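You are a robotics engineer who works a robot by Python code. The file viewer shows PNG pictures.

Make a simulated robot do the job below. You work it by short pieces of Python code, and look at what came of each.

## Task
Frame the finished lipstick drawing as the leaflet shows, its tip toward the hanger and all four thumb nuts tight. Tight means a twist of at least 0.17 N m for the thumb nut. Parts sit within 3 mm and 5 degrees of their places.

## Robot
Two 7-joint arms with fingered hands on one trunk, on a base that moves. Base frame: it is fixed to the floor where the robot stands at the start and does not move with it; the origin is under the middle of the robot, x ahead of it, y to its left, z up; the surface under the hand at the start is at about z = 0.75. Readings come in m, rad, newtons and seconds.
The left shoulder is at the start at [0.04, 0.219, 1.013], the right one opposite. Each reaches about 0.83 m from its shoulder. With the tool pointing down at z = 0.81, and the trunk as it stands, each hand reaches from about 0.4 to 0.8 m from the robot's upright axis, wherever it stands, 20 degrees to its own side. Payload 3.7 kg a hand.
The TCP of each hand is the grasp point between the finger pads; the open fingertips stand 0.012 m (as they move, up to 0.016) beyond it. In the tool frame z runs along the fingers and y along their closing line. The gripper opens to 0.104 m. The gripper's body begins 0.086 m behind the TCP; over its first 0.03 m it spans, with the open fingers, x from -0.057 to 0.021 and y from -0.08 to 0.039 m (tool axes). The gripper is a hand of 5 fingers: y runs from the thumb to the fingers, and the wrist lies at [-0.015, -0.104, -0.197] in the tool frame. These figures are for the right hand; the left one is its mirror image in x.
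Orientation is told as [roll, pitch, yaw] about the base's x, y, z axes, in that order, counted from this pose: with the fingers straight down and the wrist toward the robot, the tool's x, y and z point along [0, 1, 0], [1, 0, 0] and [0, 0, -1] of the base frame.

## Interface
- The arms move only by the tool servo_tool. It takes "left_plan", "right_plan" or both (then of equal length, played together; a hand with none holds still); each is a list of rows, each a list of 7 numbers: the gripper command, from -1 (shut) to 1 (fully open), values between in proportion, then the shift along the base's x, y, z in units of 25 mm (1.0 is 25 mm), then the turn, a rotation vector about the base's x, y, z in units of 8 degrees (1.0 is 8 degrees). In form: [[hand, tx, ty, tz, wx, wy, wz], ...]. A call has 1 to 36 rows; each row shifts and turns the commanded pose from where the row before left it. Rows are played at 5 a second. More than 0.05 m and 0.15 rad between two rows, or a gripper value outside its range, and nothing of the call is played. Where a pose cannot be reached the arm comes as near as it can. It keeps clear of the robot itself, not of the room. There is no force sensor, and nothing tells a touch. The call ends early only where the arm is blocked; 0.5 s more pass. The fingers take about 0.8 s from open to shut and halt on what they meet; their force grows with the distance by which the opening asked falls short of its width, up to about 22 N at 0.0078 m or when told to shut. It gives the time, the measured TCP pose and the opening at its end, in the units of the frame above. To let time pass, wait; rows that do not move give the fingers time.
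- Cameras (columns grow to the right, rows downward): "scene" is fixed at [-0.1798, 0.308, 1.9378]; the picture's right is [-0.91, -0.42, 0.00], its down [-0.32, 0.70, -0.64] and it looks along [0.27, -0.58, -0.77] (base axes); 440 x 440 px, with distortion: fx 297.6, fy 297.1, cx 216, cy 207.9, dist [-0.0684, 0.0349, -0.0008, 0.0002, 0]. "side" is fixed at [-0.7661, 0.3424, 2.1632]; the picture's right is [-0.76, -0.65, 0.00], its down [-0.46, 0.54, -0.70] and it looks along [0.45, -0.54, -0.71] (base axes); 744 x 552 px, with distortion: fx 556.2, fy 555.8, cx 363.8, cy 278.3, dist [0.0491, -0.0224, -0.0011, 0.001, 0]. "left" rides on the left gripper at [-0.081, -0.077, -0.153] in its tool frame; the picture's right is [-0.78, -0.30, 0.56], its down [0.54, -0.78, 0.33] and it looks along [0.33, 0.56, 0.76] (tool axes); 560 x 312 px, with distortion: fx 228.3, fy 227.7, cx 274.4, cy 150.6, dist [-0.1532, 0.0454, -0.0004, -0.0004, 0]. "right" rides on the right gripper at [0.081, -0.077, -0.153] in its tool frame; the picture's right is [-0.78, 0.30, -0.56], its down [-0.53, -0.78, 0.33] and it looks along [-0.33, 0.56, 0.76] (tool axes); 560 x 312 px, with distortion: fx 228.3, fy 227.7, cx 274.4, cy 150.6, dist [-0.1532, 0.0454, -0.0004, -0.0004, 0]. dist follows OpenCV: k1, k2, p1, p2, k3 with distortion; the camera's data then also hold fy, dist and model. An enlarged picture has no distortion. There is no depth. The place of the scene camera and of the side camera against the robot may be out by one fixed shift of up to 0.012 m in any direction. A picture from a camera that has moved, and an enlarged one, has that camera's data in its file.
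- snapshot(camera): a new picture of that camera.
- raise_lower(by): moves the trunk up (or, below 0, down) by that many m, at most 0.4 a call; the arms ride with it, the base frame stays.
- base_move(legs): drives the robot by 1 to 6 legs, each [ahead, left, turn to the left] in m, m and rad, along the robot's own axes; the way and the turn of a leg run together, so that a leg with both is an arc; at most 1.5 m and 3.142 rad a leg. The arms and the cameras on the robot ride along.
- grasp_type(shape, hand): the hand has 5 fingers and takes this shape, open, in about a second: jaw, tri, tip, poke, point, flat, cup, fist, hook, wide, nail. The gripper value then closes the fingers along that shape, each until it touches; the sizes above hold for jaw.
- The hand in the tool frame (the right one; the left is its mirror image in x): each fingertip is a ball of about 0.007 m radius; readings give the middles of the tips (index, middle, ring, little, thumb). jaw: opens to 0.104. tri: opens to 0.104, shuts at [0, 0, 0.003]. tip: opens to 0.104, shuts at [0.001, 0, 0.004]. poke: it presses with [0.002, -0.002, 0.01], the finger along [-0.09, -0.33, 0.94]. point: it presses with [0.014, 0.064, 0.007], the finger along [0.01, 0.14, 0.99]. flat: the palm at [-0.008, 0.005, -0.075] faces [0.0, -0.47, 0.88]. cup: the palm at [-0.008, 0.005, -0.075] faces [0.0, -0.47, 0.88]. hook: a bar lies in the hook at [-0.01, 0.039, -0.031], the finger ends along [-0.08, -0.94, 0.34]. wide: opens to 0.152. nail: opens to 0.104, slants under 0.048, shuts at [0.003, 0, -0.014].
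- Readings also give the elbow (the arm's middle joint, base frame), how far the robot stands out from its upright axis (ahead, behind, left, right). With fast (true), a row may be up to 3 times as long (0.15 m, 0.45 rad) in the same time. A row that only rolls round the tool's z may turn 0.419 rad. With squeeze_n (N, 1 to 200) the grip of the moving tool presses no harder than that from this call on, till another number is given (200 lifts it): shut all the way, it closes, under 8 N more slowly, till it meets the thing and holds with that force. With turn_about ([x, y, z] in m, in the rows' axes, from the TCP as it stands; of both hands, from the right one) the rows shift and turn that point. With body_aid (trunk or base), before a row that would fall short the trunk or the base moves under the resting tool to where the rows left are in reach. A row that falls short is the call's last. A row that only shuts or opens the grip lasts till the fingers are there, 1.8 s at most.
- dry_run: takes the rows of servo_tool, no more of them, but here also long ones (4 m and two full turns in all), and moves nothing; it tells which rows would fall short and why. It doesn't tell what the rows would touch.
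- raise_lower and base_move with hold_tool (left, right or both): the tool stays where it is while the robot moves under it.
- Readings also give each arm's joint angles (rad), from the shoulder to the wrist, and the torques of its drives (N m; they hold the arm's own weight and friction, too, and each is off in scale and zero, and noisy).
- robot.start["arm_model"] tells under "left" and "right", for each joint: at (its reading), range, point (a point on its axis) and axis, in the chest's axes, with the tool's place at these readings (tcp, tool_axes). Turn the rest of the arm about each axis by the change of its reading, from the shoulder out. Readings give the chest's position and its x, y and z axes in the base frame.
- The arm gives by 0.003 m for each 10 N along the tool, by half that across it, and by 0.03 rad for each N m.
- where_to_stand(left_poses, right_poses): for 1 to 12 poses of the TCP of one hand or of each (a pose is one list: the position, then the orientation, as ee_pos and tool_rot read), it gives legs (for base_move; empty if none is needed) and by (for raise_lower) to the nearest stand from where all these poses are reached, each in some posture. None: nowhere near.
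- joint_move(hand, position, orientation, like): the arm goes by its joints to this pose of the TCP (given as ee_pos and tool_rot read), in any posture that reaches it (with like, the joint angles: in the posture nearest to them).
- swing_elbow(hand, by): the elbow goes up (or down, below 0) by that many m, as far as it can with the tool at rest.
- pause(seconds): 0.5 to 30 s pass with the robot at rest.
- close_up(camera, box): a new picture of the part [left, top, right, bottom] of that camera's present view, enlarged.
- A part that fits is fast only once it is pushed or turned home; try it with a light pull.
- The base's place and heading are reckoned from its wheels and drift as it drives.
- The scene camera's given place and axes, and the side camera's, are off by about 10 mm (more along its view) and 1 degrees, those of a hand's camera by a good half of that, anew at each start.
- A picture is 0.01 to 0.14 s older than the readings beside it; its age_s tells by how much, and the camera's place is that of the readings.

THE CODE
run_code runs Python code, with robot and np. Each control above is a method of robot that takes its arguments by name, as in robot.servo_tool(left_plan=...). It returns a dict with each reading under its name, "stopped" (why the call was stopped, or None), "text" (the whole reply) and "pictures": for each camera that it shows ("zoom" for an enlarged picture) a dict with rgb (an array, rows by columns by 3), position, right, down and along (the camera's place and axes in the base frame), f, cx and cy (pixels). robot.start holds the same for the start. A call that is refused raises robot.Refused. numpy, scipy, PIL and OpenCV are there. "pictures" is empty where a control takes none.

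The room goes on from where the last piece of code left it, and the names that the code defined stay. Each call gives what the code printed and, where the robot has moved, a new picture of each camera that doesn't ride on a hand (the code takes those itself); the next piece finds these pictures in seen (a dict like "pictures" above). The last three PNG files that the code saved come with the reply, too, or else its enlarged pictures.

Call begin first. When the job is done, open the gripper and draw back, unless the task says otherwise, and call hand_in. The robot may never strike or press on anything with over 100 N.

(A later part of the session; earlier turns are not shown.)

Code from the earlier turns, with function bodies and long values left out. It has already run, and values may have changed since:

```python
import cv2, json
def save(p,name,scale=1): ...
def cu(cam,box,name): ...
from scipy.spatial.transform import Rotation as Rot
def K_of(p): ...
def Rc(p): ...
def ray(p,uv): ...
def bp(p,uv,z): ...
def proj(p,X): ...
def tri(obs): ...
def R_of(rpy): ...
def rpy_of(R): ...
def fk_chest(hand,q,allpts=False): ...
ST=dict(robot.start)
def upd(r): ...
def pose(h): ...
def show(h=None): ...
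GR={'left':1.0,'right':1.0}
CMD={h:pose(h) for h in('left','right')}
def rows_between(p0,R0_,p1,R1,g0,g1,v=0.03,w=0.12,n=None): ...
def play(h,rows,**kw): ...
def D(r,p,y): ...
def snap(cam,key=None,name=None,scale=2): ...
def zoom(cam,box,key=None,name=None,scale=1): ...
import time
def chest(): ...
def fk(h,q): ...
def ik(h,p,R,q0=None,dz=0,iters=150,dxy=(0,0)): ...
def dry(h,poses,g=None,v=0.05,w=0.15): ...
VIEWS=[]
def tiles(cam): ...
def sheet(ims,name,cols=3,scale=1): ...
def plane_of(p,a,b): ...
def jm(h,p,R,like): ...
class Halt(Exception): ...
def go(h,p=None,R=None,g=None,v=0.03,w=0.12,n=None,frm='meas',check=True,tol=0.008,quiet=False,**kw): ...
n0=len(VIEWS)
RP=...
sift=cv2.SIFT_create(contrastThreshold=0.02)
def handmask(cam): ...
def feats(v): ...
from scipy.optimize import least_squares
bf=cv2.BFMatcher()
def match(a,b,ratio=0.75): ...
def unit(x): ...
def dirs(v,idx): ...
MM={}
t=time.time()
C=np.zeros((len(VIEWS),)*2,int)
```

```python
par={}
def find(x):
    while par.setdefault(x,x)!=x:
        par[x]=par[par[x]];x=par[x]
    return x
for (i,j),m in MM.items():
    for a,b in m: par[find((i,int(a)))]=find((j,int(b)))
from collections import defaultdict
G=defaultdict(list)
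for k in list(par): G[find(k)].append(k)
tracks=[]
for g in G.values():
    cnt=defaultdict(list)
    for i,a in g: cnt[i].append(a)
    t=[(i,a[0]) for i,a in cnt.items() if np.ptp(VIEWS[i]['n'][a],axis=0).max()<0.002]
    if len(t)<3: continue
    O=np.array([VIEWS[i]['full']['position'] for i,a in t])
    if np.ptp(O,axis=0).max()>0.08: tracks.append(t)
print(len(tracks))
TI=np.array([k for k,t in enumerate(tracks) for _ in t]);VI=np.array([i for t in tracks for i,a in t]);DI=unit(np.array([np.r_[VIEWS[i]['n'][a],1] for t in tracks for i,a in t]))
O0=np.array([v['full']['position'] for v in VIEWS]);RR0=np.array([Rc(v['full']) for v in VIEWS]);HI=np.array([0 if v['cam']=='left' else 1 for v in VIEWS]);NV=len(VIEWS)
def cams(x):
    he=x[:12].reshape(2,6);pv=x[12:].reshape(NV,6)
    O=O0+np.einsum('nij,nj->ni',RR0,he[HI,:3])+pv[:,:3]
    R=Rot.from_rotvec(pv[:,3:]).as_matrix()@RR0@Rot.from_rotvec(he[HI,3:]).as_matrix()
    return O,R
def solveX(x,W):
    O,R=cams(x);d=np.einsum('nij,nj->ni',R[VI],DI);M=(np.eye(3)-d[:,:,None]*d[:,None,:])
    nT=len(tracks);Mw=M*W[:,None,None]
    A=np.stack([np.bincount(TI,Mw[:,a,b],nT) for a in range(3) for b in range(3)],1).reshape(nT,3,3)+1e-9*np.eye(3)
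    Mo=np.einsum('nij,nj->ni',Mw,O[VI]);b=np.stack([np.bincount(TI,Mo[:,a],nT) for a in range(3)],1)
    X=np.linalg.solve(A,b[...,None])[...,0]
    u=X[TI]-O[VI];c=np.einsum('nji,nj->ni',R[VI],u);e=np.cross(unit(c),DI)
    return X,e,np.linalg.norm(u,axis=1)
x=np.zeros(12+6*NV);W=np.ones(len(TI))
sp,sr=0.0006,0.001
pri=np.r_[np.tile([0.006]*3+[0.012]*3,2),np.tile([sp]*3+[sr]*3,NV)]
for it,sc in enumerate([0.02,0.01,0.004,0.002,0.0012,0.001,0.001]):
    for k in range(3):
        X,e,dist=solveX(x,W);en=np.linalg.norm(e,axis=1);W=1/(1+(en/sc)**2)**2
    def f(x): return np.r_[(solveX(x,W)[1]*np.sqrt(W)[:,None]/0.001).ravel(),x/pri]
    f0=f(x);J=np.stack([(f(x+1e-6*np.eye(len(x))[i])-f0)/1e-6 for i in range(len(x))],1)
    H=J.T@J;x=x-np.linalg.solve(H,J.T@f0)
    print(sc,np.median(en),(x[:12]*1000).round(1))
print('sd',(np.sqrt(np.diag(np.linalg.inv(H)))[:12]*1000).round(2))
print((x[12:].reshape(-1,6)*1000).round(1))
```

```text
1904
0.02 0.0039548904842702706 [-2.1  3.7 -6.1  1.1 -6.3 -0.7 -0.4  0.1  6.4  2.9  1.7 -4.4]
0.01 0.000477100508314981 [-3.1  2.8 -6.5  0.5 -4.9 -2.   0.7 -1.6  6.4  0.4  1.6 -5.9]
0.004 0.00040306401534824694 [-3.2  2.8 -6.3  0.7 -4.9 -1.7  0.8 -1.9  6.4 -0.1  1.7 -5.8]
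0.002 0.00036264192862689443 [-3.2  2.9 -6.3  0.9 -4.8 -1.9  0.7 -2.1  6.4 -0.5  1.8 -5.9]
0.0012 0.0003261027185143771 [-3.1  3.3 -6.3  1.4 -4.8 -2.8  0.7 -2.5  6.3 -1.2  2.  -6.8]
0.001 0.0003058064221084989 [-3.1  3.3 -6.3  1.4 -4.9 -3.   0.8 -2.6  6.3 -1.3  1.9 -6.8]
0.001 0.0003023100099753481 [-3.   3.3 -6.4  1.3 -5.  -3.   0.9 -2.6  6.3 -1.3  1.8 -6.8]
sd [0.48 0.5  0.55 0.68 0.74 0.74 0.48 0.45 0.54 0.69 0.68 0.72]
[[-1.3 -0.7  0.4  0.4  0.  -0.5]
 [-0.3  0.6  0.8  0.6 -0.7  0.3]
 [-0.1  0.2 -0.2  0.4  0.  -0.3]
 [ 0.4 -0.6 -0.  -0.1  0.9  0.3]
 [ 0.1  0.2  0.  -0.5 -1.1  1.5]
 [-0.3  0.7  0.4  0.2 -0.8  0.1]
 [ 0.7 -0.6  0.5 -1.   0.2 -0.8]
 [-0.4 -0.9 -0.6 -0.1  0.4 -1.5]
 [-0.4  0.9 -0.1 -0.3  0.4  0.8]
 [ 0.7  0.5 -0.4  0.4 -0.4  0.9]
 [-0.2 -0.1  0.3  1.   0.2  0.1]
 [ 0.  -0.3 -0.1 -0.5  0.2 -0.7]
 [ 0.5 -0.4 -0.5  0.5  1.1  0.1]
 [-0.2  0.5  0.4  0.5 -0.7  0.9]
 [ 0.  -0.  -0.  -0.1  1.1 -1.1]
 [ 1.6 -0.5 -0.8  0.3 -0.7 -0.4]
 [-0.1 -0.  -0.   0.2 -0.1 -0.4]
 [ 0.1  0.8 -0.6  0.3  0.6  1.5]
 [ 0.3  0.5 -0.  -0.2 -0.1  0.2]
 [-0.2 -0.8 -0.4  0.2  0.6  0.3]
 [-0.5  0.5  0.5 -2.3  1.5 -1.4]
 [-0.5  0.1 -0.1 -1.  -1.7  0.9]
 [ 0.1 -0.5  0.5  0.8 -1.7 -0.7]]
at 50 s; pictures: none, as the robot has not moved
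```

```python
HE={'left':x[:6].copy(),'right':x[6:12].copy()}
Ofit,Rfit=cams(x);XM,e,dist=solveX(x,W);en=np.linalg.norm(e,axis=1)
def setpose(p,o,R):
    p['position']=np.array(o);p['right'],p['down'],p['along']=R[:,0].copy(),R[:,1].copy(),R[:,2].copy()
for k,v in enumerate(VIEWS):
    for p in [v['full']]+v['tiles']:
        p.setdefault('raw',(np.array(p['position']),Rc(p))); setpose(p,Ofit[k],Rfit[k])
# map of good points
good=en<0.0012
cntg=np.bincount(TI,good,len(tracks));MAPX=[];MAPD=[]
for k,t in enumerate(tracks):
    idx=np.where((TI==k)&good)[0]
    if len(idx)<3 or len(idx)<0.7*len(t): continue
    d=unit(XM[k]-Ofit[VI[idx]])
    if (d@d.T).min()>np.cos(np.radians(12)): continue
    for (i,a),gd in zip(t,good[TI==k]):
        if gd: MAPX.append(XM[k]);MAPD.append(VIEWS[i]['d'][a])
MAPX=np.array(MAPX);MAPD=np.array(MAPD);print(len(MAPX),len(np.unique(MAPX,axis=0)))
def ortho(pics,o,ex,ey,nx,ny,res):
    # image columns along ex, rows along ey
    gx,gy=np.meshgrid(np.arange(nx)*res,np.arange(ny)*res)
    Xw=np.array(o)+gx[...,None]*np.array(ex)+gy[...,None]*np.array(ey);out=np.zeros((ny,nx,3),np.uint8)
    for p in pics:
        c=(Xw-p['position'])@Rc(p);n=c[...,:2]/np.maximum(c[...,2:],1e-6);ok=c[...,2]>0.01
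        if p.get('dist') is not None:
            k1,k2,p1,p2,k3=p['dist'];r2=(n**2).sum(-1,keepdims=True);ok&=r2[...,0]<4;xx,yy=n[...,:1],n[...,1:]
            n=n*(1+k1*r2+k2*r2**2)+np.concatenate([2*p1*xx*yy+p2*(r2+2*xx**2),p1*(r2+2*yy**2)+2*p2*xx*yy],-1)
        u=(n[...,0]*p['f']+p['cx']-0.5).astype(np.float32);v_=(n[...,1]*p.get('fy',p['f'])+p['cy']-0.5).astype(np.float32)
        u+=0.5;v_+=0.5
        im=np.asarray(p['rgb']).astype(np.uint8);ok&=(u>=0)&(v_>=0)&(u<=im.shape[1]-1)&(v_<=im.shape[0]-1)
        w=cv2.remap(im,u,v_,cv2.INTER_CUBIC);out[ok]=w[ok]
    return out
def gam(im,g=0.7): return (255*(np.asarray(im)/255.)**g).astype(np.uint8)
def top(pics,z,x0,x1,y0,y1,res=0.0004,step=0.01,g=0.7):
    nx,ny=int((y1-y0)/res),int((x1-x0)/res)
    im=np.ascontiguousarray(gam(ortho(pics,(x1,y1,z),(0,-1,0),(-1,0,0),nx,ny,res),g))
    if step:
        for xx in np.arange(np.ceil(x0/step),np.floor(x1/step)+1)*step:
            r_=int(round((x1-xx)/res));cv2.line(im,(0,r_),(8,r_),(0,255,0),1);cv2.putText(im,'%d'%round(xx*1000),(9,r_+3),0,0.32,(0,255,0),1)
        for yy in np.arange(np.ceil(y0/step),np.floor(y1/step)+1)*step:
            c_=int(round((y1-yy)/res));cv2.line(im,(c_,0),(c_,8),(0,255,0),1);cv2.putText(im,'%d'%round(yy*1000),(c_-10,18),0,0.3,(0,255,0),1)
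    return im
def allp(v): return [v['full']]+v['tiles']
sheet([top(allp(VIEWS[k]),0.765,0.24,0.61,-0.11,0.12,res=0.0005,step=0.02) for k in (0,3,6)],'a.png')
U=np.unique(MAPX,axis=0);sel=U[(U[:,0]>0.42)&(U[:,0]<0.59)&(U[:,1]<-0.25)&(U[:,1]>-0.35)];print(np.sort(sel[:,2]))
sel=U[(U[:,0]>0.25)&(U[:,0]<0.6)&(U[:,1]<0.12)&(U[:,1]>-0.1)&(U[:,2]<0.8)];print(sel[np.argsort(sel[:,2])])
```

```text
8002 1279
[0.7685 0.7688 0.7689 0.769  0.769  0.7691 0.7692 0.7692 0.7692 0.7692 0.7692 0.7692 0.7693 0.7693 0.7693 0.7693 0.7693 0.7693 0.7693 0.7694 0.7694 0.7694
 0.7694 0.7694 0.7695 0.7695 0.7695 0.7696 0.7697 0.7697 0.7699 0.7699 0.77   0.7701 0.7701]
[[ 0.5937  0.1107  0.7471]
 [ 0.5932  0.1105  0.7478]
 [ 0.5529  0.0783  0.7487]
 [ 0.5799 -0.0952  0.7488]
 [ 0.3973 -0.0816  0.7496]
 [ 0.5354 -0.0569  0.7501]
 [ 0.5541 -0.0875  0.7509]
 [ 0.585  -0.0948  0.751 ]
 [ 0.5541  0.0786  0.7517]
 [ 0.3954 -0.0823  0.7519]
 [ 0.3175 -0.0825  0.7519]
 [ 0.3176 -0.0823  0.7521]
 [ 0.4537 -0.0825  0.7522]
 [ 0.566   0.0854  0.7527]
 [ 0.5881  0.0875  0.7533]
 [ 0.5835 -0.0901  0.7537]
 [ 0.591   0.0029  0.7549]
 [ 0.3165 -0.0943  0.7552]
 [ 0.4539 -0.0836  0.7552]
 [ 0.5042  0.0136  0.7555]
 [ 0.3201 -0.0879  0.7557]
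 [ 0.4504 -0.0861  0.7563]
 [ 0.5056  0.0306  0.7563]
 [ 0.5692 -0.0832  0.7568]
 [ 0.3272 -0.0875  0.757 ]
 [ 0.5744 -0.0967  0.7573]
 [ 0.5722 -0.0877  0.7574]
 [ 0.5711 -0.0847  0.7576]
 [ 0.5663 -0.0785  0.7589]
 [ 0.4914 -0.0952  0.7598]
 [ 0.5738 -0.0815  0.7599]
 [ 0.4592  0.0436  0.7632]
 [ 0.4611 -0.0122  0.7632]
 [ 0.498   0.0171  0.7633]
 [ 0.461  -0.0122  0.7635]
 [ 0.3039 -0.0101  0.7635]
 [ 0.4602 -0.0269  0.7635]
 [ 0.4635  0.0028  0.7636]
 [ 0.2725 -0.0501  0.7638]
 [ 0.3108  0.0562  0.7638]
 [ 0.3086  0.0381  0.7638]
 [ 0.4601 -0.0267  0.7639]
 [ 0.4704  0.0421  0.7648]
 [ 0.4649  0.0518  0.7658]
 [ 0.5707 -0.0038  0.7665]
 [ 0.4869  0.0778  0.7691]
 [ 0.5764  0.045   0.7695]
 [ 0.2861 -0.0371  0.7707]
 [ 0.5707  0.0557  0.7714]
 [ 0.4869  0.0771  0.7762]
 [ 0.4688 -0.0973  0.7783]
 [ 0.3244 -0.0925  0.7791]
 [ 0.3288 -0.0912  0.7805]
 [ 0.4857  0.0779  0.7811]
 [ 0.4736 -0.056   0.7871]
 [ 0.4867  0.0786  0.7894]
 [ 0.286  -0.0387  0.79  ]]
at 50 s; pictures: a.png
```

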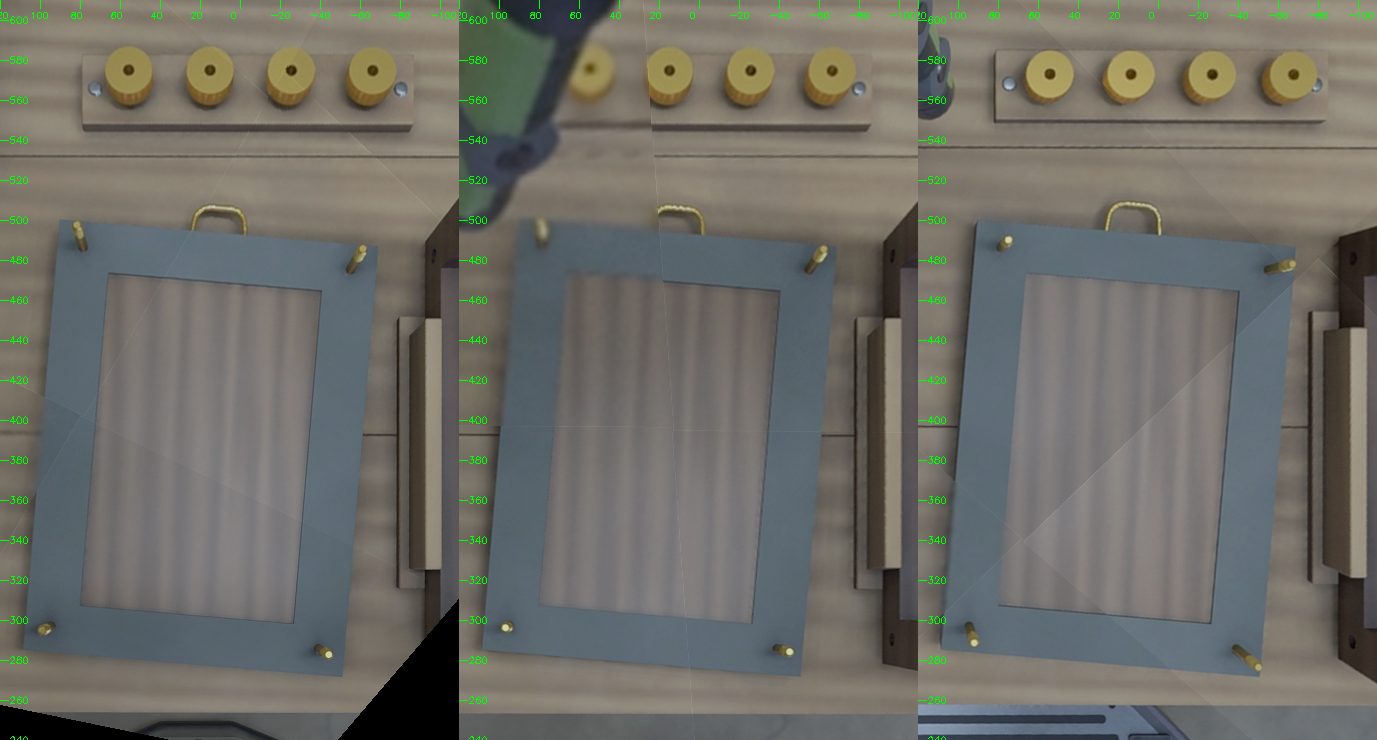

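```python
sheet([top(allp(VIEWS[k]),0.7693,0.24,0.63,-0.38,-0.18,res=0.0005,step=0.02,g=1.3) for k in (1,10,17)],'a.png')
sheet([top(allp(VIEWS[k]),0.91,0.25,0.52,-0.26,-0.06,res=0.0005,step=0.02) for k in (1,3,10,18,19,22)],'b.png')
```

```text
at 50 s; pictures: a.png, b.png
```

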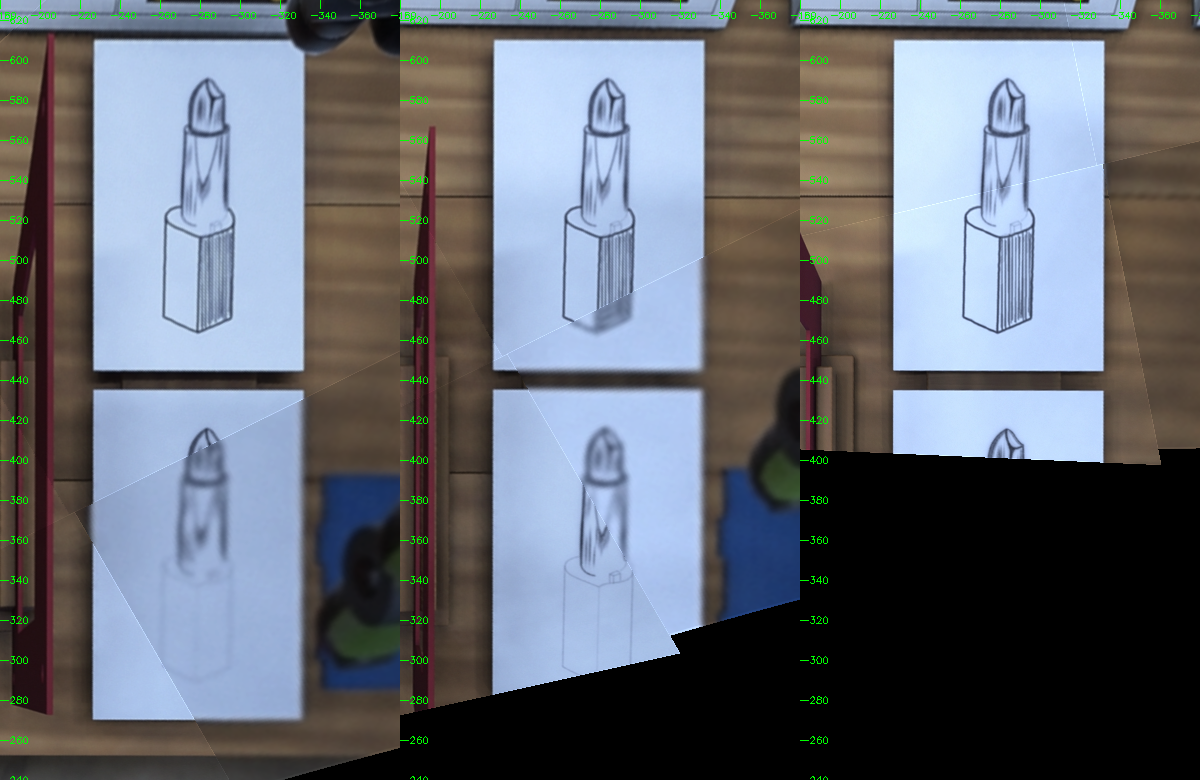

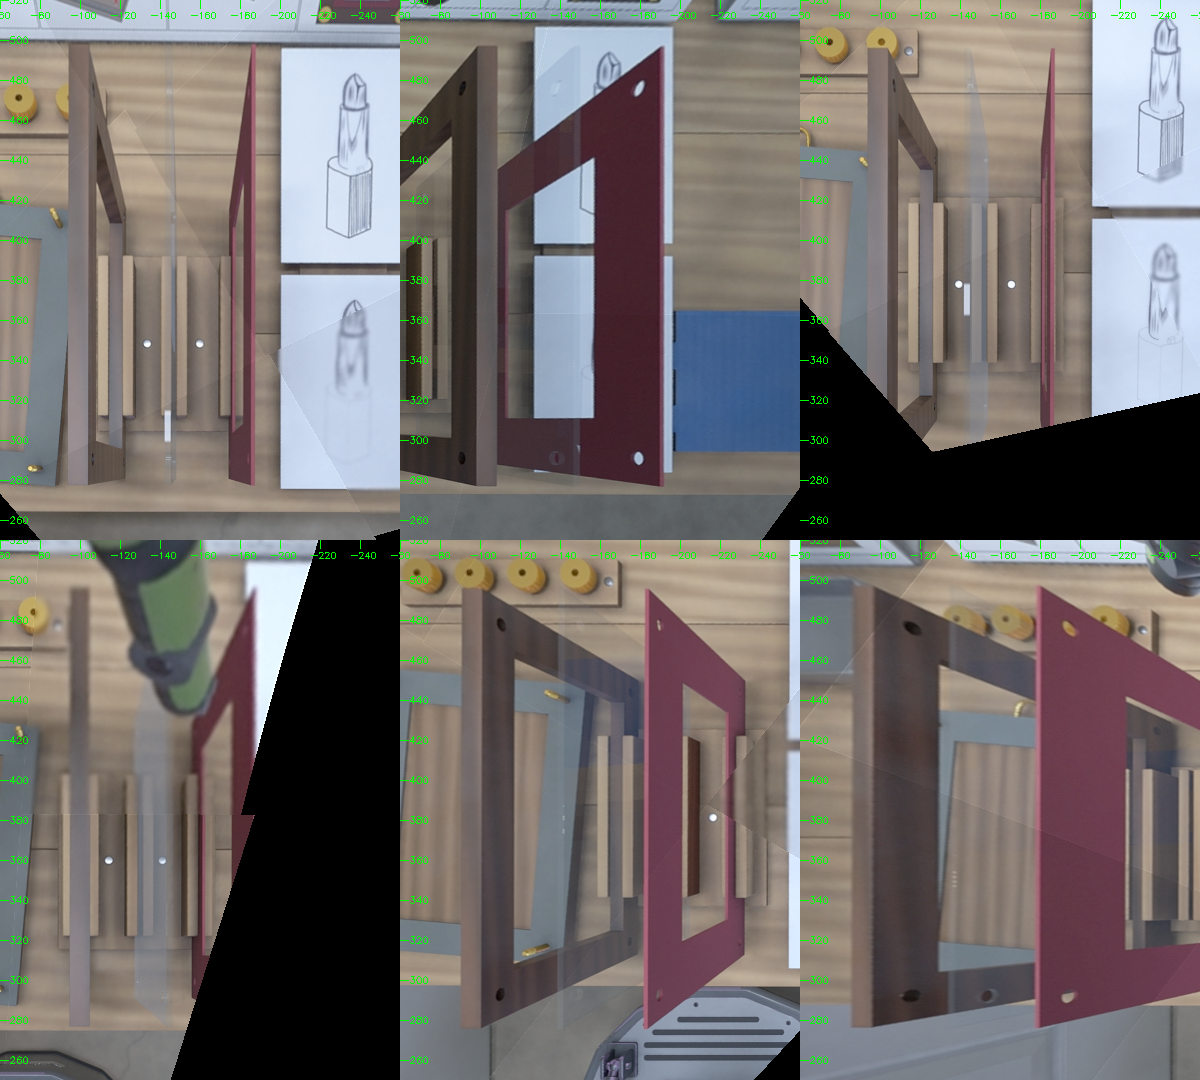

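```python
def sidey(pics,y,x0,x1,z0,z1,res=0.0004,step=0.02,g=0.7):
    nx,ny=int((x1-x0)/res),int((z1-z0)/res)
    im=np.ascontiguousarray(gam(ortho(pics,(x0,y,z1),(1,0,0),(0,0,-1),nx,ny,res),g))
    for xx in np.arange(np.ceil(z0/step),np.floor(z1/step)+1)*step:
        r_=int(round((z1-xx)/res));cv2.line(im,(0,r_),(8,r_),(0,255,0),1);cv2.putText(im,'%d'%round(xx*1000),(9,r_+3),0,0.32,(0,255,0),1)
    for yy in np.arange(np.ceil(x0/step),np.floor(x1/step)+1)*step:
        c_=int(round((yy-x0)/res));cv2.line(im,(c_,0),(c_,8),(0,255,0),1);cv2.putText(im,'%d'%round(yy*1000),(c_-10,18),0,0.3,(0,255,0),1)
    return im
sheet([sidey(allp(VIEWS[7]),-0.0945,0.26,0.52,0.74,0.93,g=0.5),sidey(allp(VIEWS[22]),-0.104,0.26,0.52,0.74,0.93),sidey(allp(VIEWS[7]),-0.185,0.26,0.52,0.74,0.93,g=0.5),sidey(allp(VIEWS[22]),-0.187,0.26,0.52,0.74,0.93)],'a.png',cols=2)
sheet([top(allp(VIEWS[k]),0.915,0.26,0.51,-0.21,-0.08,res=0.0003,step=0.02) for k in (1,3,19,22)],'b.png',cols=4)
sheet([top(allp(VIEWS[k]),0.75,0.24,0.66,0.08,0.45,res=0.0008,step=0.02) for k in (2,4,6,16,18,9)],'c.png',cols=3)
```

```text
at 50 s; pictures: a.png, b.png, c.png
```

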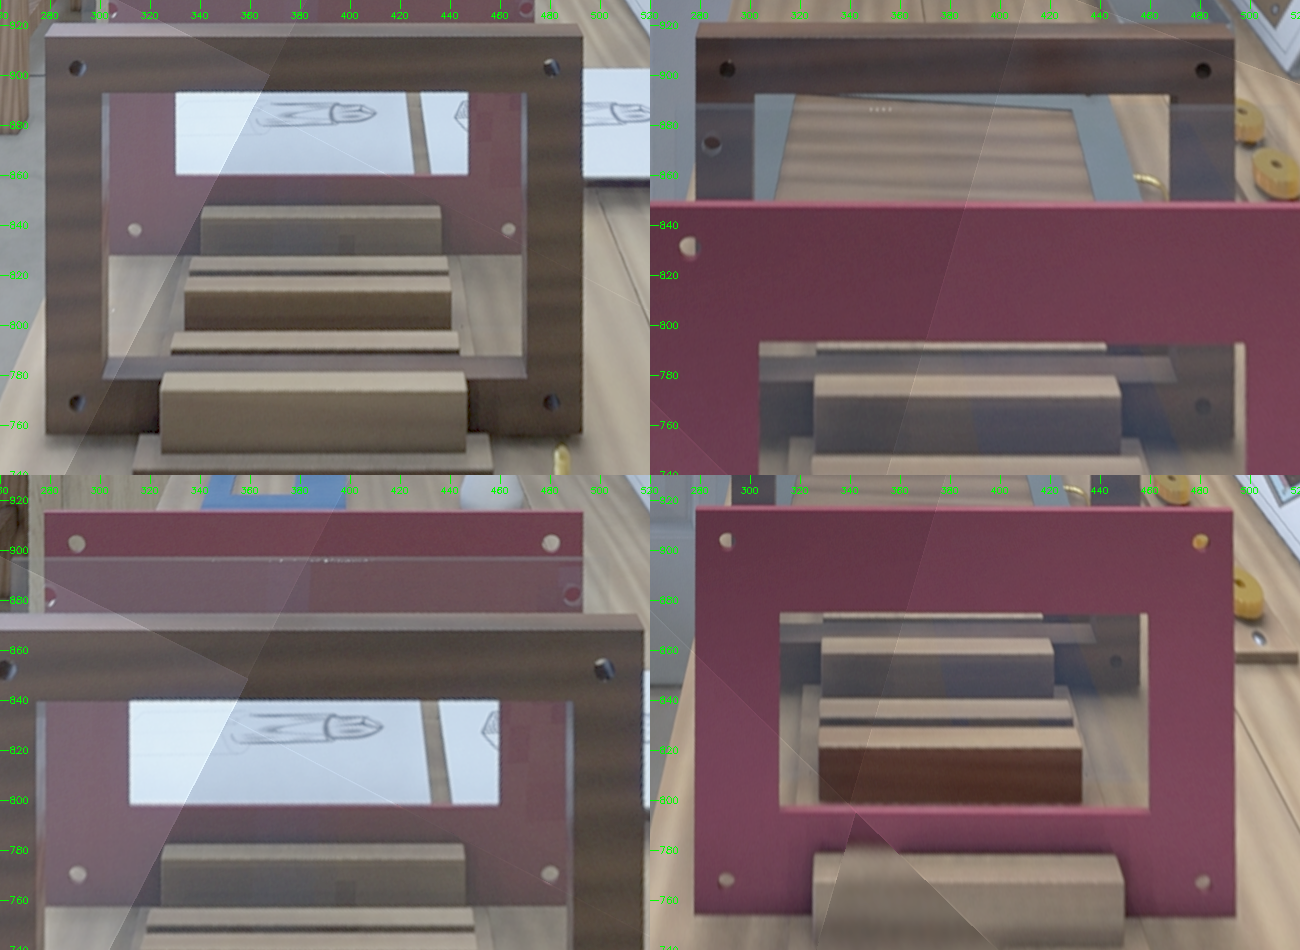

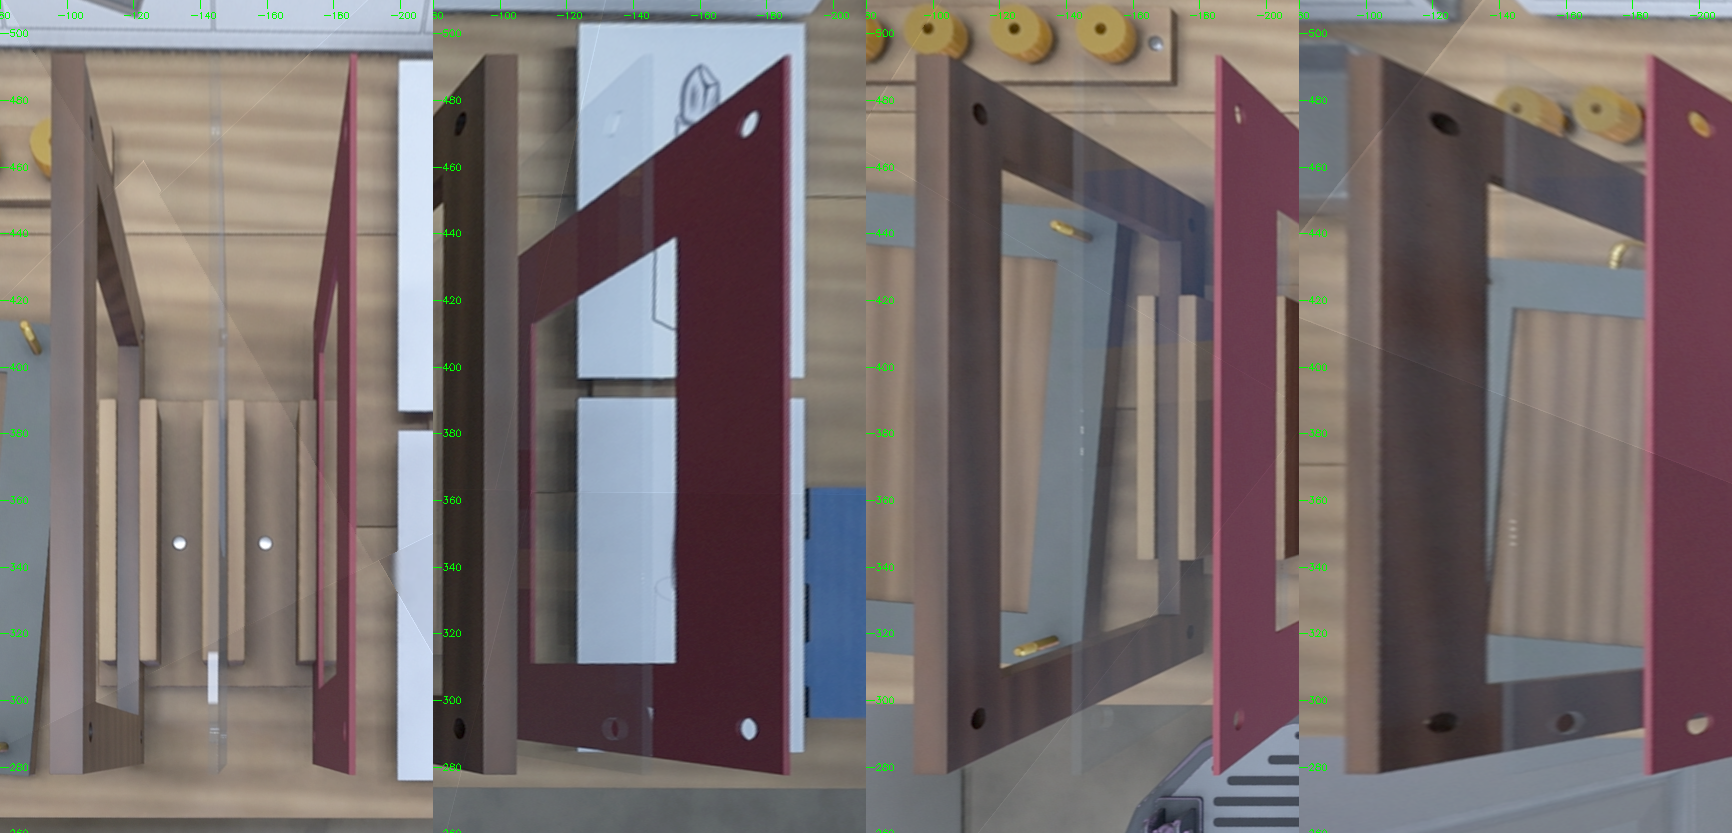

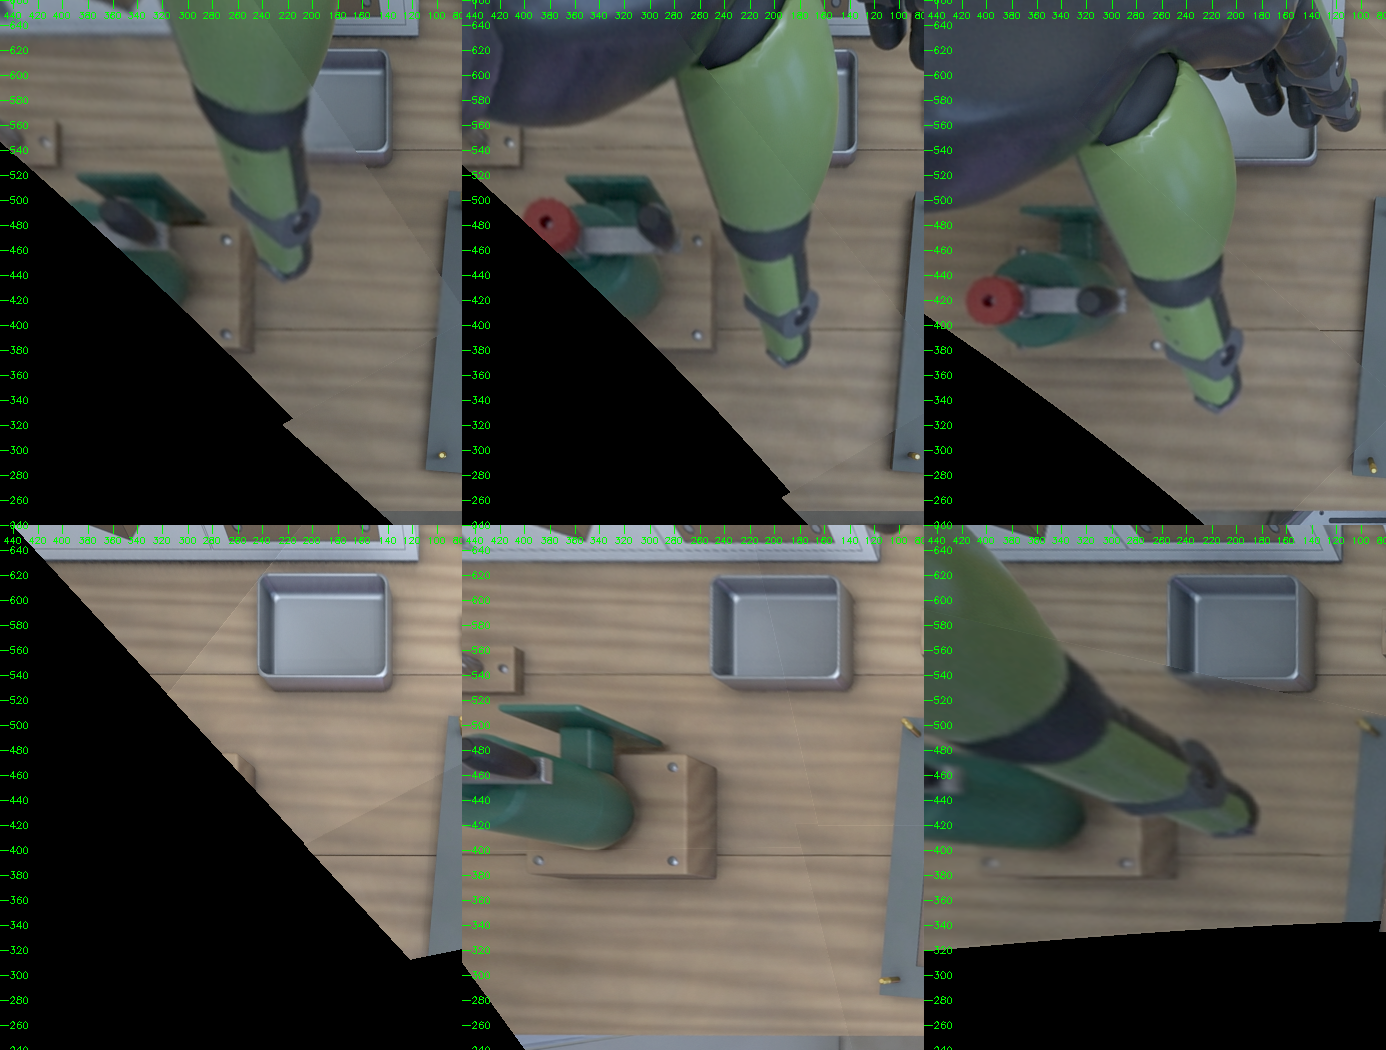

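```python
def opt(k,px,py,ox,oy): # ortho px -> ray
    P=np.array([0.66-(py-oy)*0.0008,0.45-(px-ox)*0.0008,0.75]);o=Ofit[k];return o,unit(P-o)
def trir(rs):
    A=np.zeros((3,3));b=np.zeros(3)
    for o,v in rs: M=np.eye(3)-np.outer(v,v);A+=M;b+=M@o
    X=np.linalg.solve(A,b);return X,[float(np.linalg.norm(np.cross(X-o,v))) for o,v in rs]
print('knob',trir([opt(2,113,212,0,0),opt(4,652,218,462,0),opt(6,1093,300,924,0)]))
print('cap',trir([opt(4,546,222,462,0),opt(6,988,301,924,0)]))
CT={}
for c in('left','right'):
    ks=[k for k,v in enumerate(VIEWS) if v['cam']==c]
    t=np.mean([VIEWS[k]['tcp'][1].T@(Ofit[k]-VIEWS[k]['tcp'][0]) for k in ks],0)
    R=Rot.from_matrix([VIEWS[k]['tcp'][1].T@Rfit[k] for k in ks]).mean().as_matrix();CT[c]=(t,R)
    print(c,t,R.T, np.std([VIEWS[k]['tcp'][1].T@(Ofit[k]-VIEWS[k]['tcp'][0]) for k in ks],0))
def vcam(h,P,T):
    p={k:VIEWS[0]['full'][k] for k in('f','fy','cx','cy','dist')};setpose(p,P+T@CT[h][0],T@CT[h][1]);return p
for e in [(65,-10,20),(60,-30,30),(70,-20,0),(50,-40,50),(70,-30,10)]:
    P=np.array([0.38,-0.15,1.04]);T=D(*e);c=vcam('right',P,T);print(e,c['position'],proj(c,[[0.38,0.168,1.0],[0.25,0.18,1.17]]).round(0).ravel(),ik('right',P,T))
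```

```text
knob (array([0.422 , 0.2507, 0.9038]), [0.0009299792178090931, 0.00021313483455891446, 0.0009695177024057264])
cap (array([0.4218, 0.3054, 0.9   ]), [0.0001026257691209837, 0.00010262576912106655])
left [-0.0789 -0.0818 -0.1571] [[-0.7758 -0.2908  0.56  ]
 [ 0.5328 -0.7773  0.3344]
 [ 0.338   0.5578  0.758 ]] [0.0005 0.0006 0.0008]
right [ 0.0797 -0.0718 -0.1486] [[-0.7718  0.3007 -0.5602]
 [-0.5399 -0.7753  0.3277]
 [-0.3358  0.5554  0.7608]] [0.0006 0.0007 0.0008]
(65, -10, 20) [ 0.3261 -0.2772  1.1605] [176. 158.  40. 130.] (array([ 1.3824,  0.9706, -1.0147,  1.5032,  2.34  , -0.9311,  0.3093]), np.float64(3.805606471854611e-05))
(60, -30, 30) [ 0.3085 -0.2939  1.1282] [196. 161.  96.  93.] (array([ 1.2477,  0.901 , -0.8701,  1.4198,  2.509 , -0.9776, -0.2011]), np.float64(2.685411946768728e-05))
(70, -20, 0) [ 0.2695 -0.2624  1.1336] [143. 211. -47. 179.] (array([ 1.3626,  1.1784, -1.1592,  1.8757,  2.1034, -0.3286,  0.5567]), np.float64(2.9033880962825772e-05))
(50, -40, 50) [ 0.3279 -0.3095  1.1138] [229. 155. 160.  72.] (array([ 1.3007,  0.726 , -0.8242,  1.131 ,  2.571 , -1.3187, -0.5275]), np.float64(0.00015301418558996514))
(70, -30, 10) [ 0.2764 -0.2824  1.113 ] [167. 198.  43. 140.] (array([ 1.1156,  1.0598, -0.8703,  1.7163,  2.5127, -0.5281, -0.0773]), np.float64(1.3166906141217558e-06))
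at 50 s; pictures: none, as the robot has not moved
```

```python
def fixcam(p):
    h=p['cam']
    if h not in HE or 'raw' in p: return p
    o,R=np.array(p['position'],float),Rc(p);p['raw']=(o,R)
    o1=o+R@HE[h][:3];R1=R@Rot.from_rotvec(HE[h][3:]).as_matrix()
    P,T=pose(h);o2=P+T@CT[h][0];R2=T@CT[h][1]
    setpose(p,0.55*o1+0.45*o2,Rot.from_matrix([R1,R2]).mean().as_matrix());return p
_snap,_zoom=snap,zoom
def snap(*a,**k): return fixcam(_snap(*a,**k))
def zoom(*a,**k): return fixcam(_zoom(*a,**k))
def zoom_at(cam,X,half,full=None,**k):
    f=full or snap(cam);uv=proj(f,X);c=(uv.min(0)+uv.max(0))/2;H,Wd=f['rgb'].shape[:2]
    hw=max(half,(np.ptp(uv[:,0])/2+half*0.3),(np.ptp(uv[:,1])/2+half*0.3)*Wd/H);hw=min(hw,Wd/2);hh=hw*H/Wd
    cx=np.clip(c[0],hw,Wd-hw);cy=np.clip(c[1],hh,H-hh)
    return zoom(cam,[cx-hw,cy-hh,cx+hw,cy+hh],**k)
def shape(h,s):
    r=upd(robot.grasp_type(shape=s,hand=h));GR[h]=1.0;return r
def grip(h,g,n=1,**kw):
    r=play(h,[[float(g),0,0,0,0,0,0]]*n,**kw);GR[h]=g;print(h,'open',ST[h+'_opening'],np.array(ST[h+'_fingertips']).tolist());return r
go('right',(0.38,-0.15,1.04),D(60,-30,30))
go('left',(0.36,0.14,1.02),D(0,0,0))
def handview(h='left',cam='right',x=0.0):
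    P,T=pose(h);f=snap(cam);z=[zoom_at(cam,[P+T@np.array([0,a,b]) for a in(-0.08,0.09) for b in(-0.13,0.02)],40,full=f)]
    res=0.0005;im=np.ascontiguousarray(gam(ortho([f]+z,P+T@np.array([x,-0.18,-0.26]),T[:,1],T[:,2],int(0.29/res),int(0.29/res),res),0.6))
    for a in np.arange(-0.18,0.11,0.02):
        c=int(round((a+0.18)/res));im[::4,c]=(255,255,0);cv2.putText(im,'%d'%round(a*1000),(c-10,10),0,0.3,(0,255,0),1)
    for a in np.arange(-0.26,0.03,0.02):
        c=int(round((a+0.26)/res));im[c,::4]=(255,255,0);cv2.putText(im,'%d'%round(a*1000),(0,c),0,0.3,(0,255,0),1)
    return im
ims=[handview()];grip('left',-0.94);ims.append(handview())
shape('left','tri');grip('left',-0.94);ims.append(handview())
shape('left','tip');grip('left',-0.94);ims.append(handview())
shape('left','wide');grip('left',0.4);ims.append(handview())
shape('left','nail');grip('left',-0.55);ims.append(handview())
sheet(ims,'a.png')
```

```text
right at [ 0.3778 -0.1493  1.0415] err mm [-2.2  0.7  1.5] deg [-0.01  0.3   0.27] open 0.1033 elbow [0.0934, -0.4589, 0.9542]
left at [0.359  0.1408 1.0189] err mm [-1.   0.8 -1.1] deg [ 0.   -0.17  0.06] open 0.1037 elbow [0.1688, 0.3678, 1.0289]
left open 0.0027 [[-0.0066, 0.0079, 0.0033], [0.0115, 0.0085, 0.0041], [0.0263, 0.0095, 0.0005], [0.0435, 0.012, -0.0121], [0.0002, -0.01, 0.0031]]
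left open 0.0207 [[-0.0089, 0.0184, 0.0043], [0.0088, 0.0089, 0.0044], [0.0249, -0.0072, -0.0551], [0.0368, -0.0083, -0.0628], [0.0001, -0.0237, 0.003]]
left open 0.0132 [[-0.0011, 0.0096, 0.0039], [0.0085, -0.0039, -0.047], [0.0249, -0.0072, -0.0551], [0.0363, -0.008, -0.0618], [0.0005, -0.0195, 0.003]]
left open 0.1092 [[-0.0056, 0.0592, 0.0022], [0.0117, 0.0595, 0.0024], [0.0279, 0.061, -0.0008], [0.0428, 0.0577, -0.0195], [0.0, -0.0601, 0.0013]]
left open 0.0225 [[-0.0034, 0.0176, -0.0142], [0.0086, -0.0039, -0.0469], [0.0251, -0.0067, -0.0546], [0.0378, -0.0077, -0.0622], [-0.0023, -0.0205, -0.0153]]
at 77 s; pictures: scene, side, a.png
```

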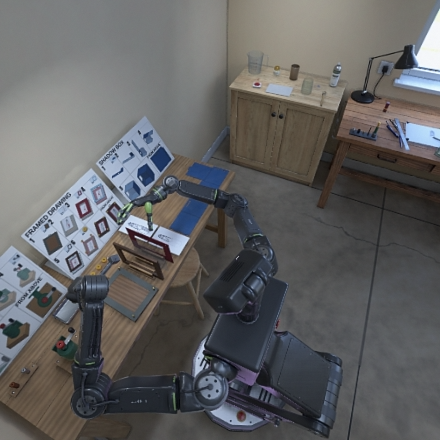

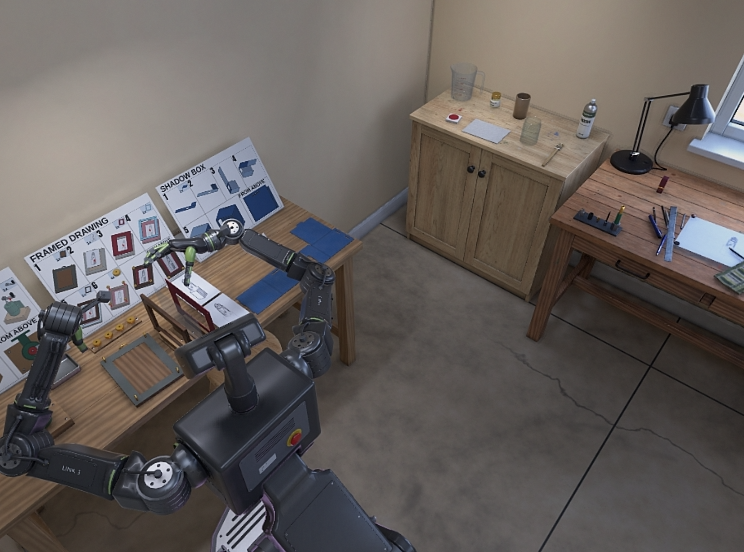

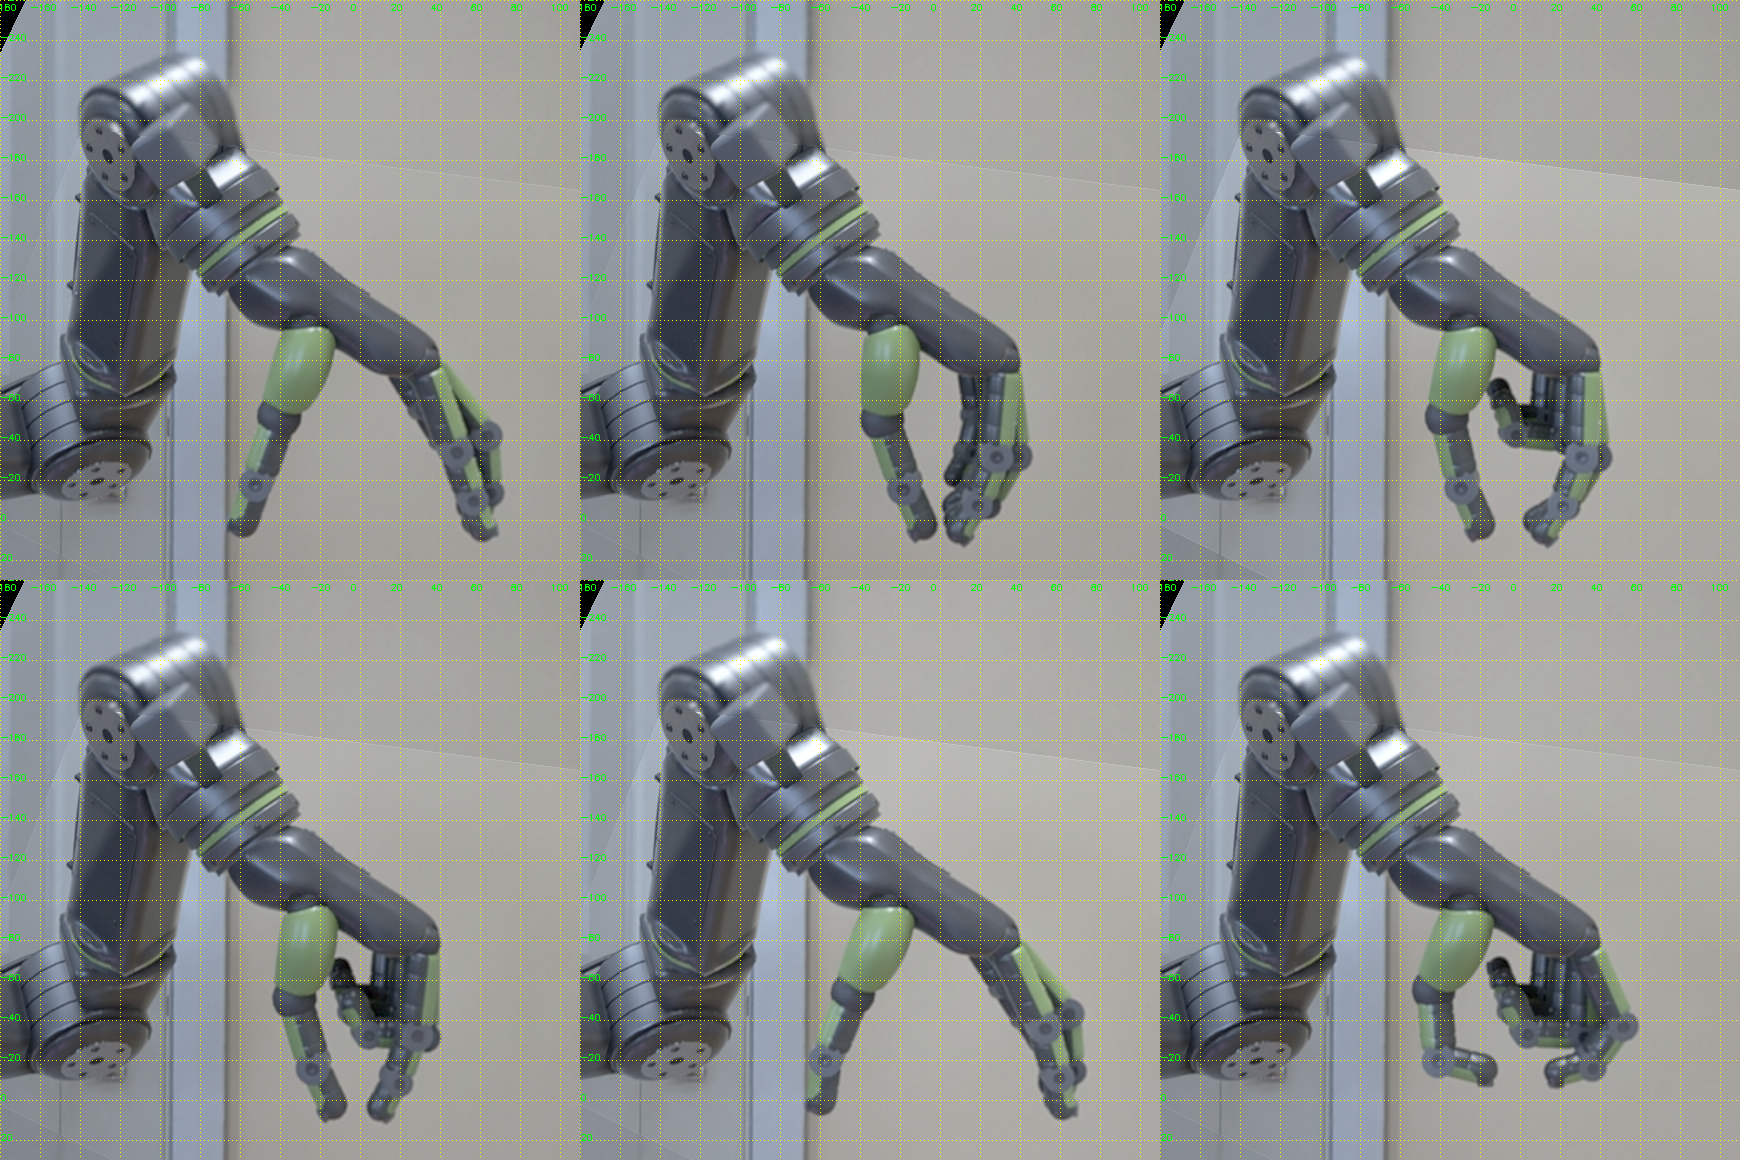

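```python
shape('left','jaw')
U=np.unique(MAPX,axis=0);sel=U[(U[:,0]>0.62)&(U[:,0]<0.83)&(np.abs(U[:,1]+0.13)<0.2)&(U[:,2]>0.76)]
co=np.polyfit(sel[:,2],sel[:,0],1);print('leaflet x(z)',co,np.polyval(co,[0.75,0.9,1.0]),sel[:,2].max())
ROD=np.eye(3);TOD=np.zeros(3)   # map = ROD@odom+TOD
def pose(h): return ROD@np.array(ST[h+'_ee_pos'],float)+TOD,ROD@R_of(ST[h+'_tool_rot'])
def chest(): return ROD@np.array(ST['chest position'],float)+TOD,ROD@np.array(ST['chest axes'],float).T
def rows_between(p0,R0_,p1,R1,g0,g1,v=0.03,w=0.12,n=None):
    dp=ROD.T@(np.array(p1)-p0); rv=ROD.T@Rot.from_matrix(R1@R0_.T).as_rotvec()
    if n is None: n=max(1,int(np.ceil(max(np.linalg.norm(dp)/v,np.linalg.norm(rv)/w)-1e-9)))
    return [[float(g0+(g1-g0)*(i+1)/n),*map(float,dp/n/0.025),*map(float,np.degrees(rv)/n/8)] for i in range(n)]
def jm(h,p,R,like):
    r=upd(robot.joint_move(hand=h,position=[float(x) for x in ROD.T@(np.array(p)-TOD)],orientation=[float(x) for x in rpy_of(ROD.T@R)],like=[float(x) for x in like])); CMD[h]=pose(h); show(h); return r
def fixcam(p):
    h=p['cam']
    if h not in HE or 'raw' in p: return p
    o,R=np.array(p['position'],float),Rc(p);p['raw']=(o,R);o=ROD@o+TOD;R=ROD@R
    o1=o+R@HE[h][:3];R1=R@Rot.from_rotvec(HE[h][3:]).as_matrix()
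    P,T=pose(h);o2=P+T@CT[h][0];R2=T@CT[h][1]
    setpose(p,0.55*o1+0.45*o2,Rot.from_matrix([R1,R2]).mean().as_matrix());return p
def pnp(v,gate=0.04,prior=True):
    feats(v);m=bf.knnMatch(v['d'],MAPD,k=8);I=[];Jm=[]
    for ms in m:
        b=ms[0];sec=[c for c in ms[1:] if np.abs(MAPX[c.trainIdx]-MAPX[b.trainIdx]).max()>0.002]
        if b.distance<0.55 and (not sec or b.distance<0.8*sec[0].distance): I.append(b.queryIdx);Jm.append(b.trainIdx)
    d=dirs(v,np.array(I));Xw=MAPX[Jm];o0,R0_=np.array(v['full']['position']),Rc(v['full'])
    def res(x): return np.cross(unit((Xw-o0-x[:3])@(Rot.from_rotvec(x[3:]).as_matrix()@R0_)),d)
    x=np.zeros(6);ok=np.linalg.norm(res(x),axis=1)<gate;d,Xw=d[ok],Xw[ok]
    for sc in(0.02,0.008,0.003,0.0012,0.0007,0.0007):
        w=1/(1+(np.linalg.norm(res(x),axis=1)/sc)**2)
        s=least_squares(lambda x:np.r_[(res(x)*w[:,None]).ravel()/0.0004,x/0.02],x);x=s.x
    en=np.linalg.norm(res(x),axis=1);sd=np.sqrt(np.diag(np.linalg.inv(s.jac.T@s.jac)))
    print('pnp inl',(en<0.001).sum(),'/',len(en),'corr',(x*1000).round(1),'sd',(sd*1000).round(2))
    return o0+x[:3],Rot.from_rotvec(x[3:]).as_matrix()@R0_,sd
def look(cam,gate=0.04):
    v=tiles(cam);VIEWS.pop();v['odo']=(np.array(v['full']['position']),Rc(v['full']))
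    o,R,sd=pnp(v,gate)
    for p in allp(v): setpose(p,o,R)
    T=R@CT[cam][1].T;v['tool']=(o-T@CT[cam][0],T);v['sd']=sd
    print(' tool by vision',v['tool'][0],np.degrees(rpy_of(T)).round(2),' read',pose(cam)[0])
    return v
v=look('left')
def armpts(h,q,dz=0,dxy=(0,0)):
    c,C=chest();c=c+np.array([*dxy,dz]);P,T,pts,axs=fk_chest(h,q,True);return c+pts[3]@C.T,c+pts[5]@C.T
BY=-4.78
for dz in(0.05,0.1,0.15):
  q=None
  for p,e in [((0.5275,-0.279,0.99),(0,0,90)),((0.5275,-0.279,0.772),(0,0,90)),((0.386,0.0195,0.99),(0,0,90+BY)),((0.386,0.0195,0.776),(0,0,90+BY))]:
    q,er=ik('right',p,D(*e),q0=[1.6,0.6,-1.2,1.2,1.6,-1.5,-0.6],dz=dz,dxy=(0.14,0));print(dz,p,q.round(2),round(er,4),armpts('right',q,dz,(0.14,0)))
```

```text
leaflet x(z) [0.5767 0.1933] [0.6258 0.7123 0.77  ] 1.0127751232118016
pnp inl 236 / 284 corr [ 0.3 -0.2  0.2  0.2 -0.4 -1.2] sd [0.17 0.18 0.21 0.23 0.5  0.26]
 tool by vision [0.3599 0.1402 1.0199] [-0.01 -0.24 -0.13]  read [0.3591 0.1408 1.0187]
0.05 (0.5275, -0.279, 0.99) [ 1.58  0.74 -1.06  1.01  1.94 -1.8  -1.14] 0.0 (array([ 0.2769, -0.4201,  1.0681]), array([ 0.5426, -0.3834,  1.1873]))
0.05 (0.5275, -0.279, 0.772) [ 1.18  0.79 -1.13  1.08  1.89 -1.44 -1.38] 0.0 (array([ 0.2531, -0.4313,  0.973 ]), array([ 0.5426, -0.3834,  0.9693]))
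0.05 (0.386, 0.0195, 0.99) [ 1.56  0.46 -1.12  1.82  1.74 -1.37 -0.09] 0.0 (array([ 0.3242, -0.3418,  1.0611]), array([ 0.3923, -0.0858,  1.1873]))
0.05 (0.386, 0.0195, 0.776) [ 1.16  0.53 -1.34  1.88  1.37 -1.05 -0.22] 0.0 (array([ 0.2939, -0.361 ,  0.9462]), array([ 0.3923, -0.0858,  0.9733]))
0.1 (0.5275, -0.279, 0.99) [ 1.48  0.78 -1.07  1.08  1.93 -1.71 -1.18] 0.0 (array([ 0.2687, -0.4299,  1.0927]), array([ 0.5426, -0.3834,  1.1873]))
0.1 (0.5275, -0.279, 0.772) [ 1.11  0.75 -1.14  1.    1.88 -1.38 -1.47] 0.0 (array([ 0.2536, -0.4221,  1.0035]), array([ 0.5425, -0.3834,  0.9693]))
0.1 (0.386, 0.0195, 0.99) [ 1.47  0.49 -1.17  1.88  1.66 -1.29 -0.11] 0.0 (array([ 0.3198, -0.3502,  1.0827]), array([ 0.3923, -0.0858,  1.1873]))
0.1 (0.386, 0.0195, 0.776) [ 1.07  0.52 -1.39  1.82  1.31 -0.98 -0.28] 0.0001 (array([ 0.2841, -0.3586,  0.9724]), array([ 0.3923, -0.0858,  0.9733]))
0.15 (0.5275, -0.279, 0.99) [ 1.38  0.81 -1.09  1.12  1.92 -1.62 -1.22] 0.0 (array([ 0.2616, -0.4352,  1.1203]), array([ 0.5426, -0.3834,  1.1873]))
0.15 (0.5275, -0.279, 0.772) [ 1.05  0.69 -1.15  0.89  1.88 -1.32 -1.58] 0.0 (array([ 0.2573, -0.4067,  1.0339]), array([ 0.5426, -0.3834,  0.9693]))
0.15 (0.386, 0.0195, 0.99) [ 1.37  0.51 -1.22  1.91  1.57 -1.22 -0.13] 0.0 (array([ 0.3135, -0.3563,  1.1052]), array([ 0.3923, -0.0858,  1.1873]))
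0.15 (0.386, 0.0195, 0.776) [ 0.99  0.5  -1.42  1.73  1.26 -0.9  -0.35] 0.0 (array([ 0.2741, -0.3531,  1.    ]), array([ 0.3923, -0.0858,  0.9733]))
at 78 s; pictures: scene, side, 259_zoom.png, 260_zoom.png, 261_zoom.png
```

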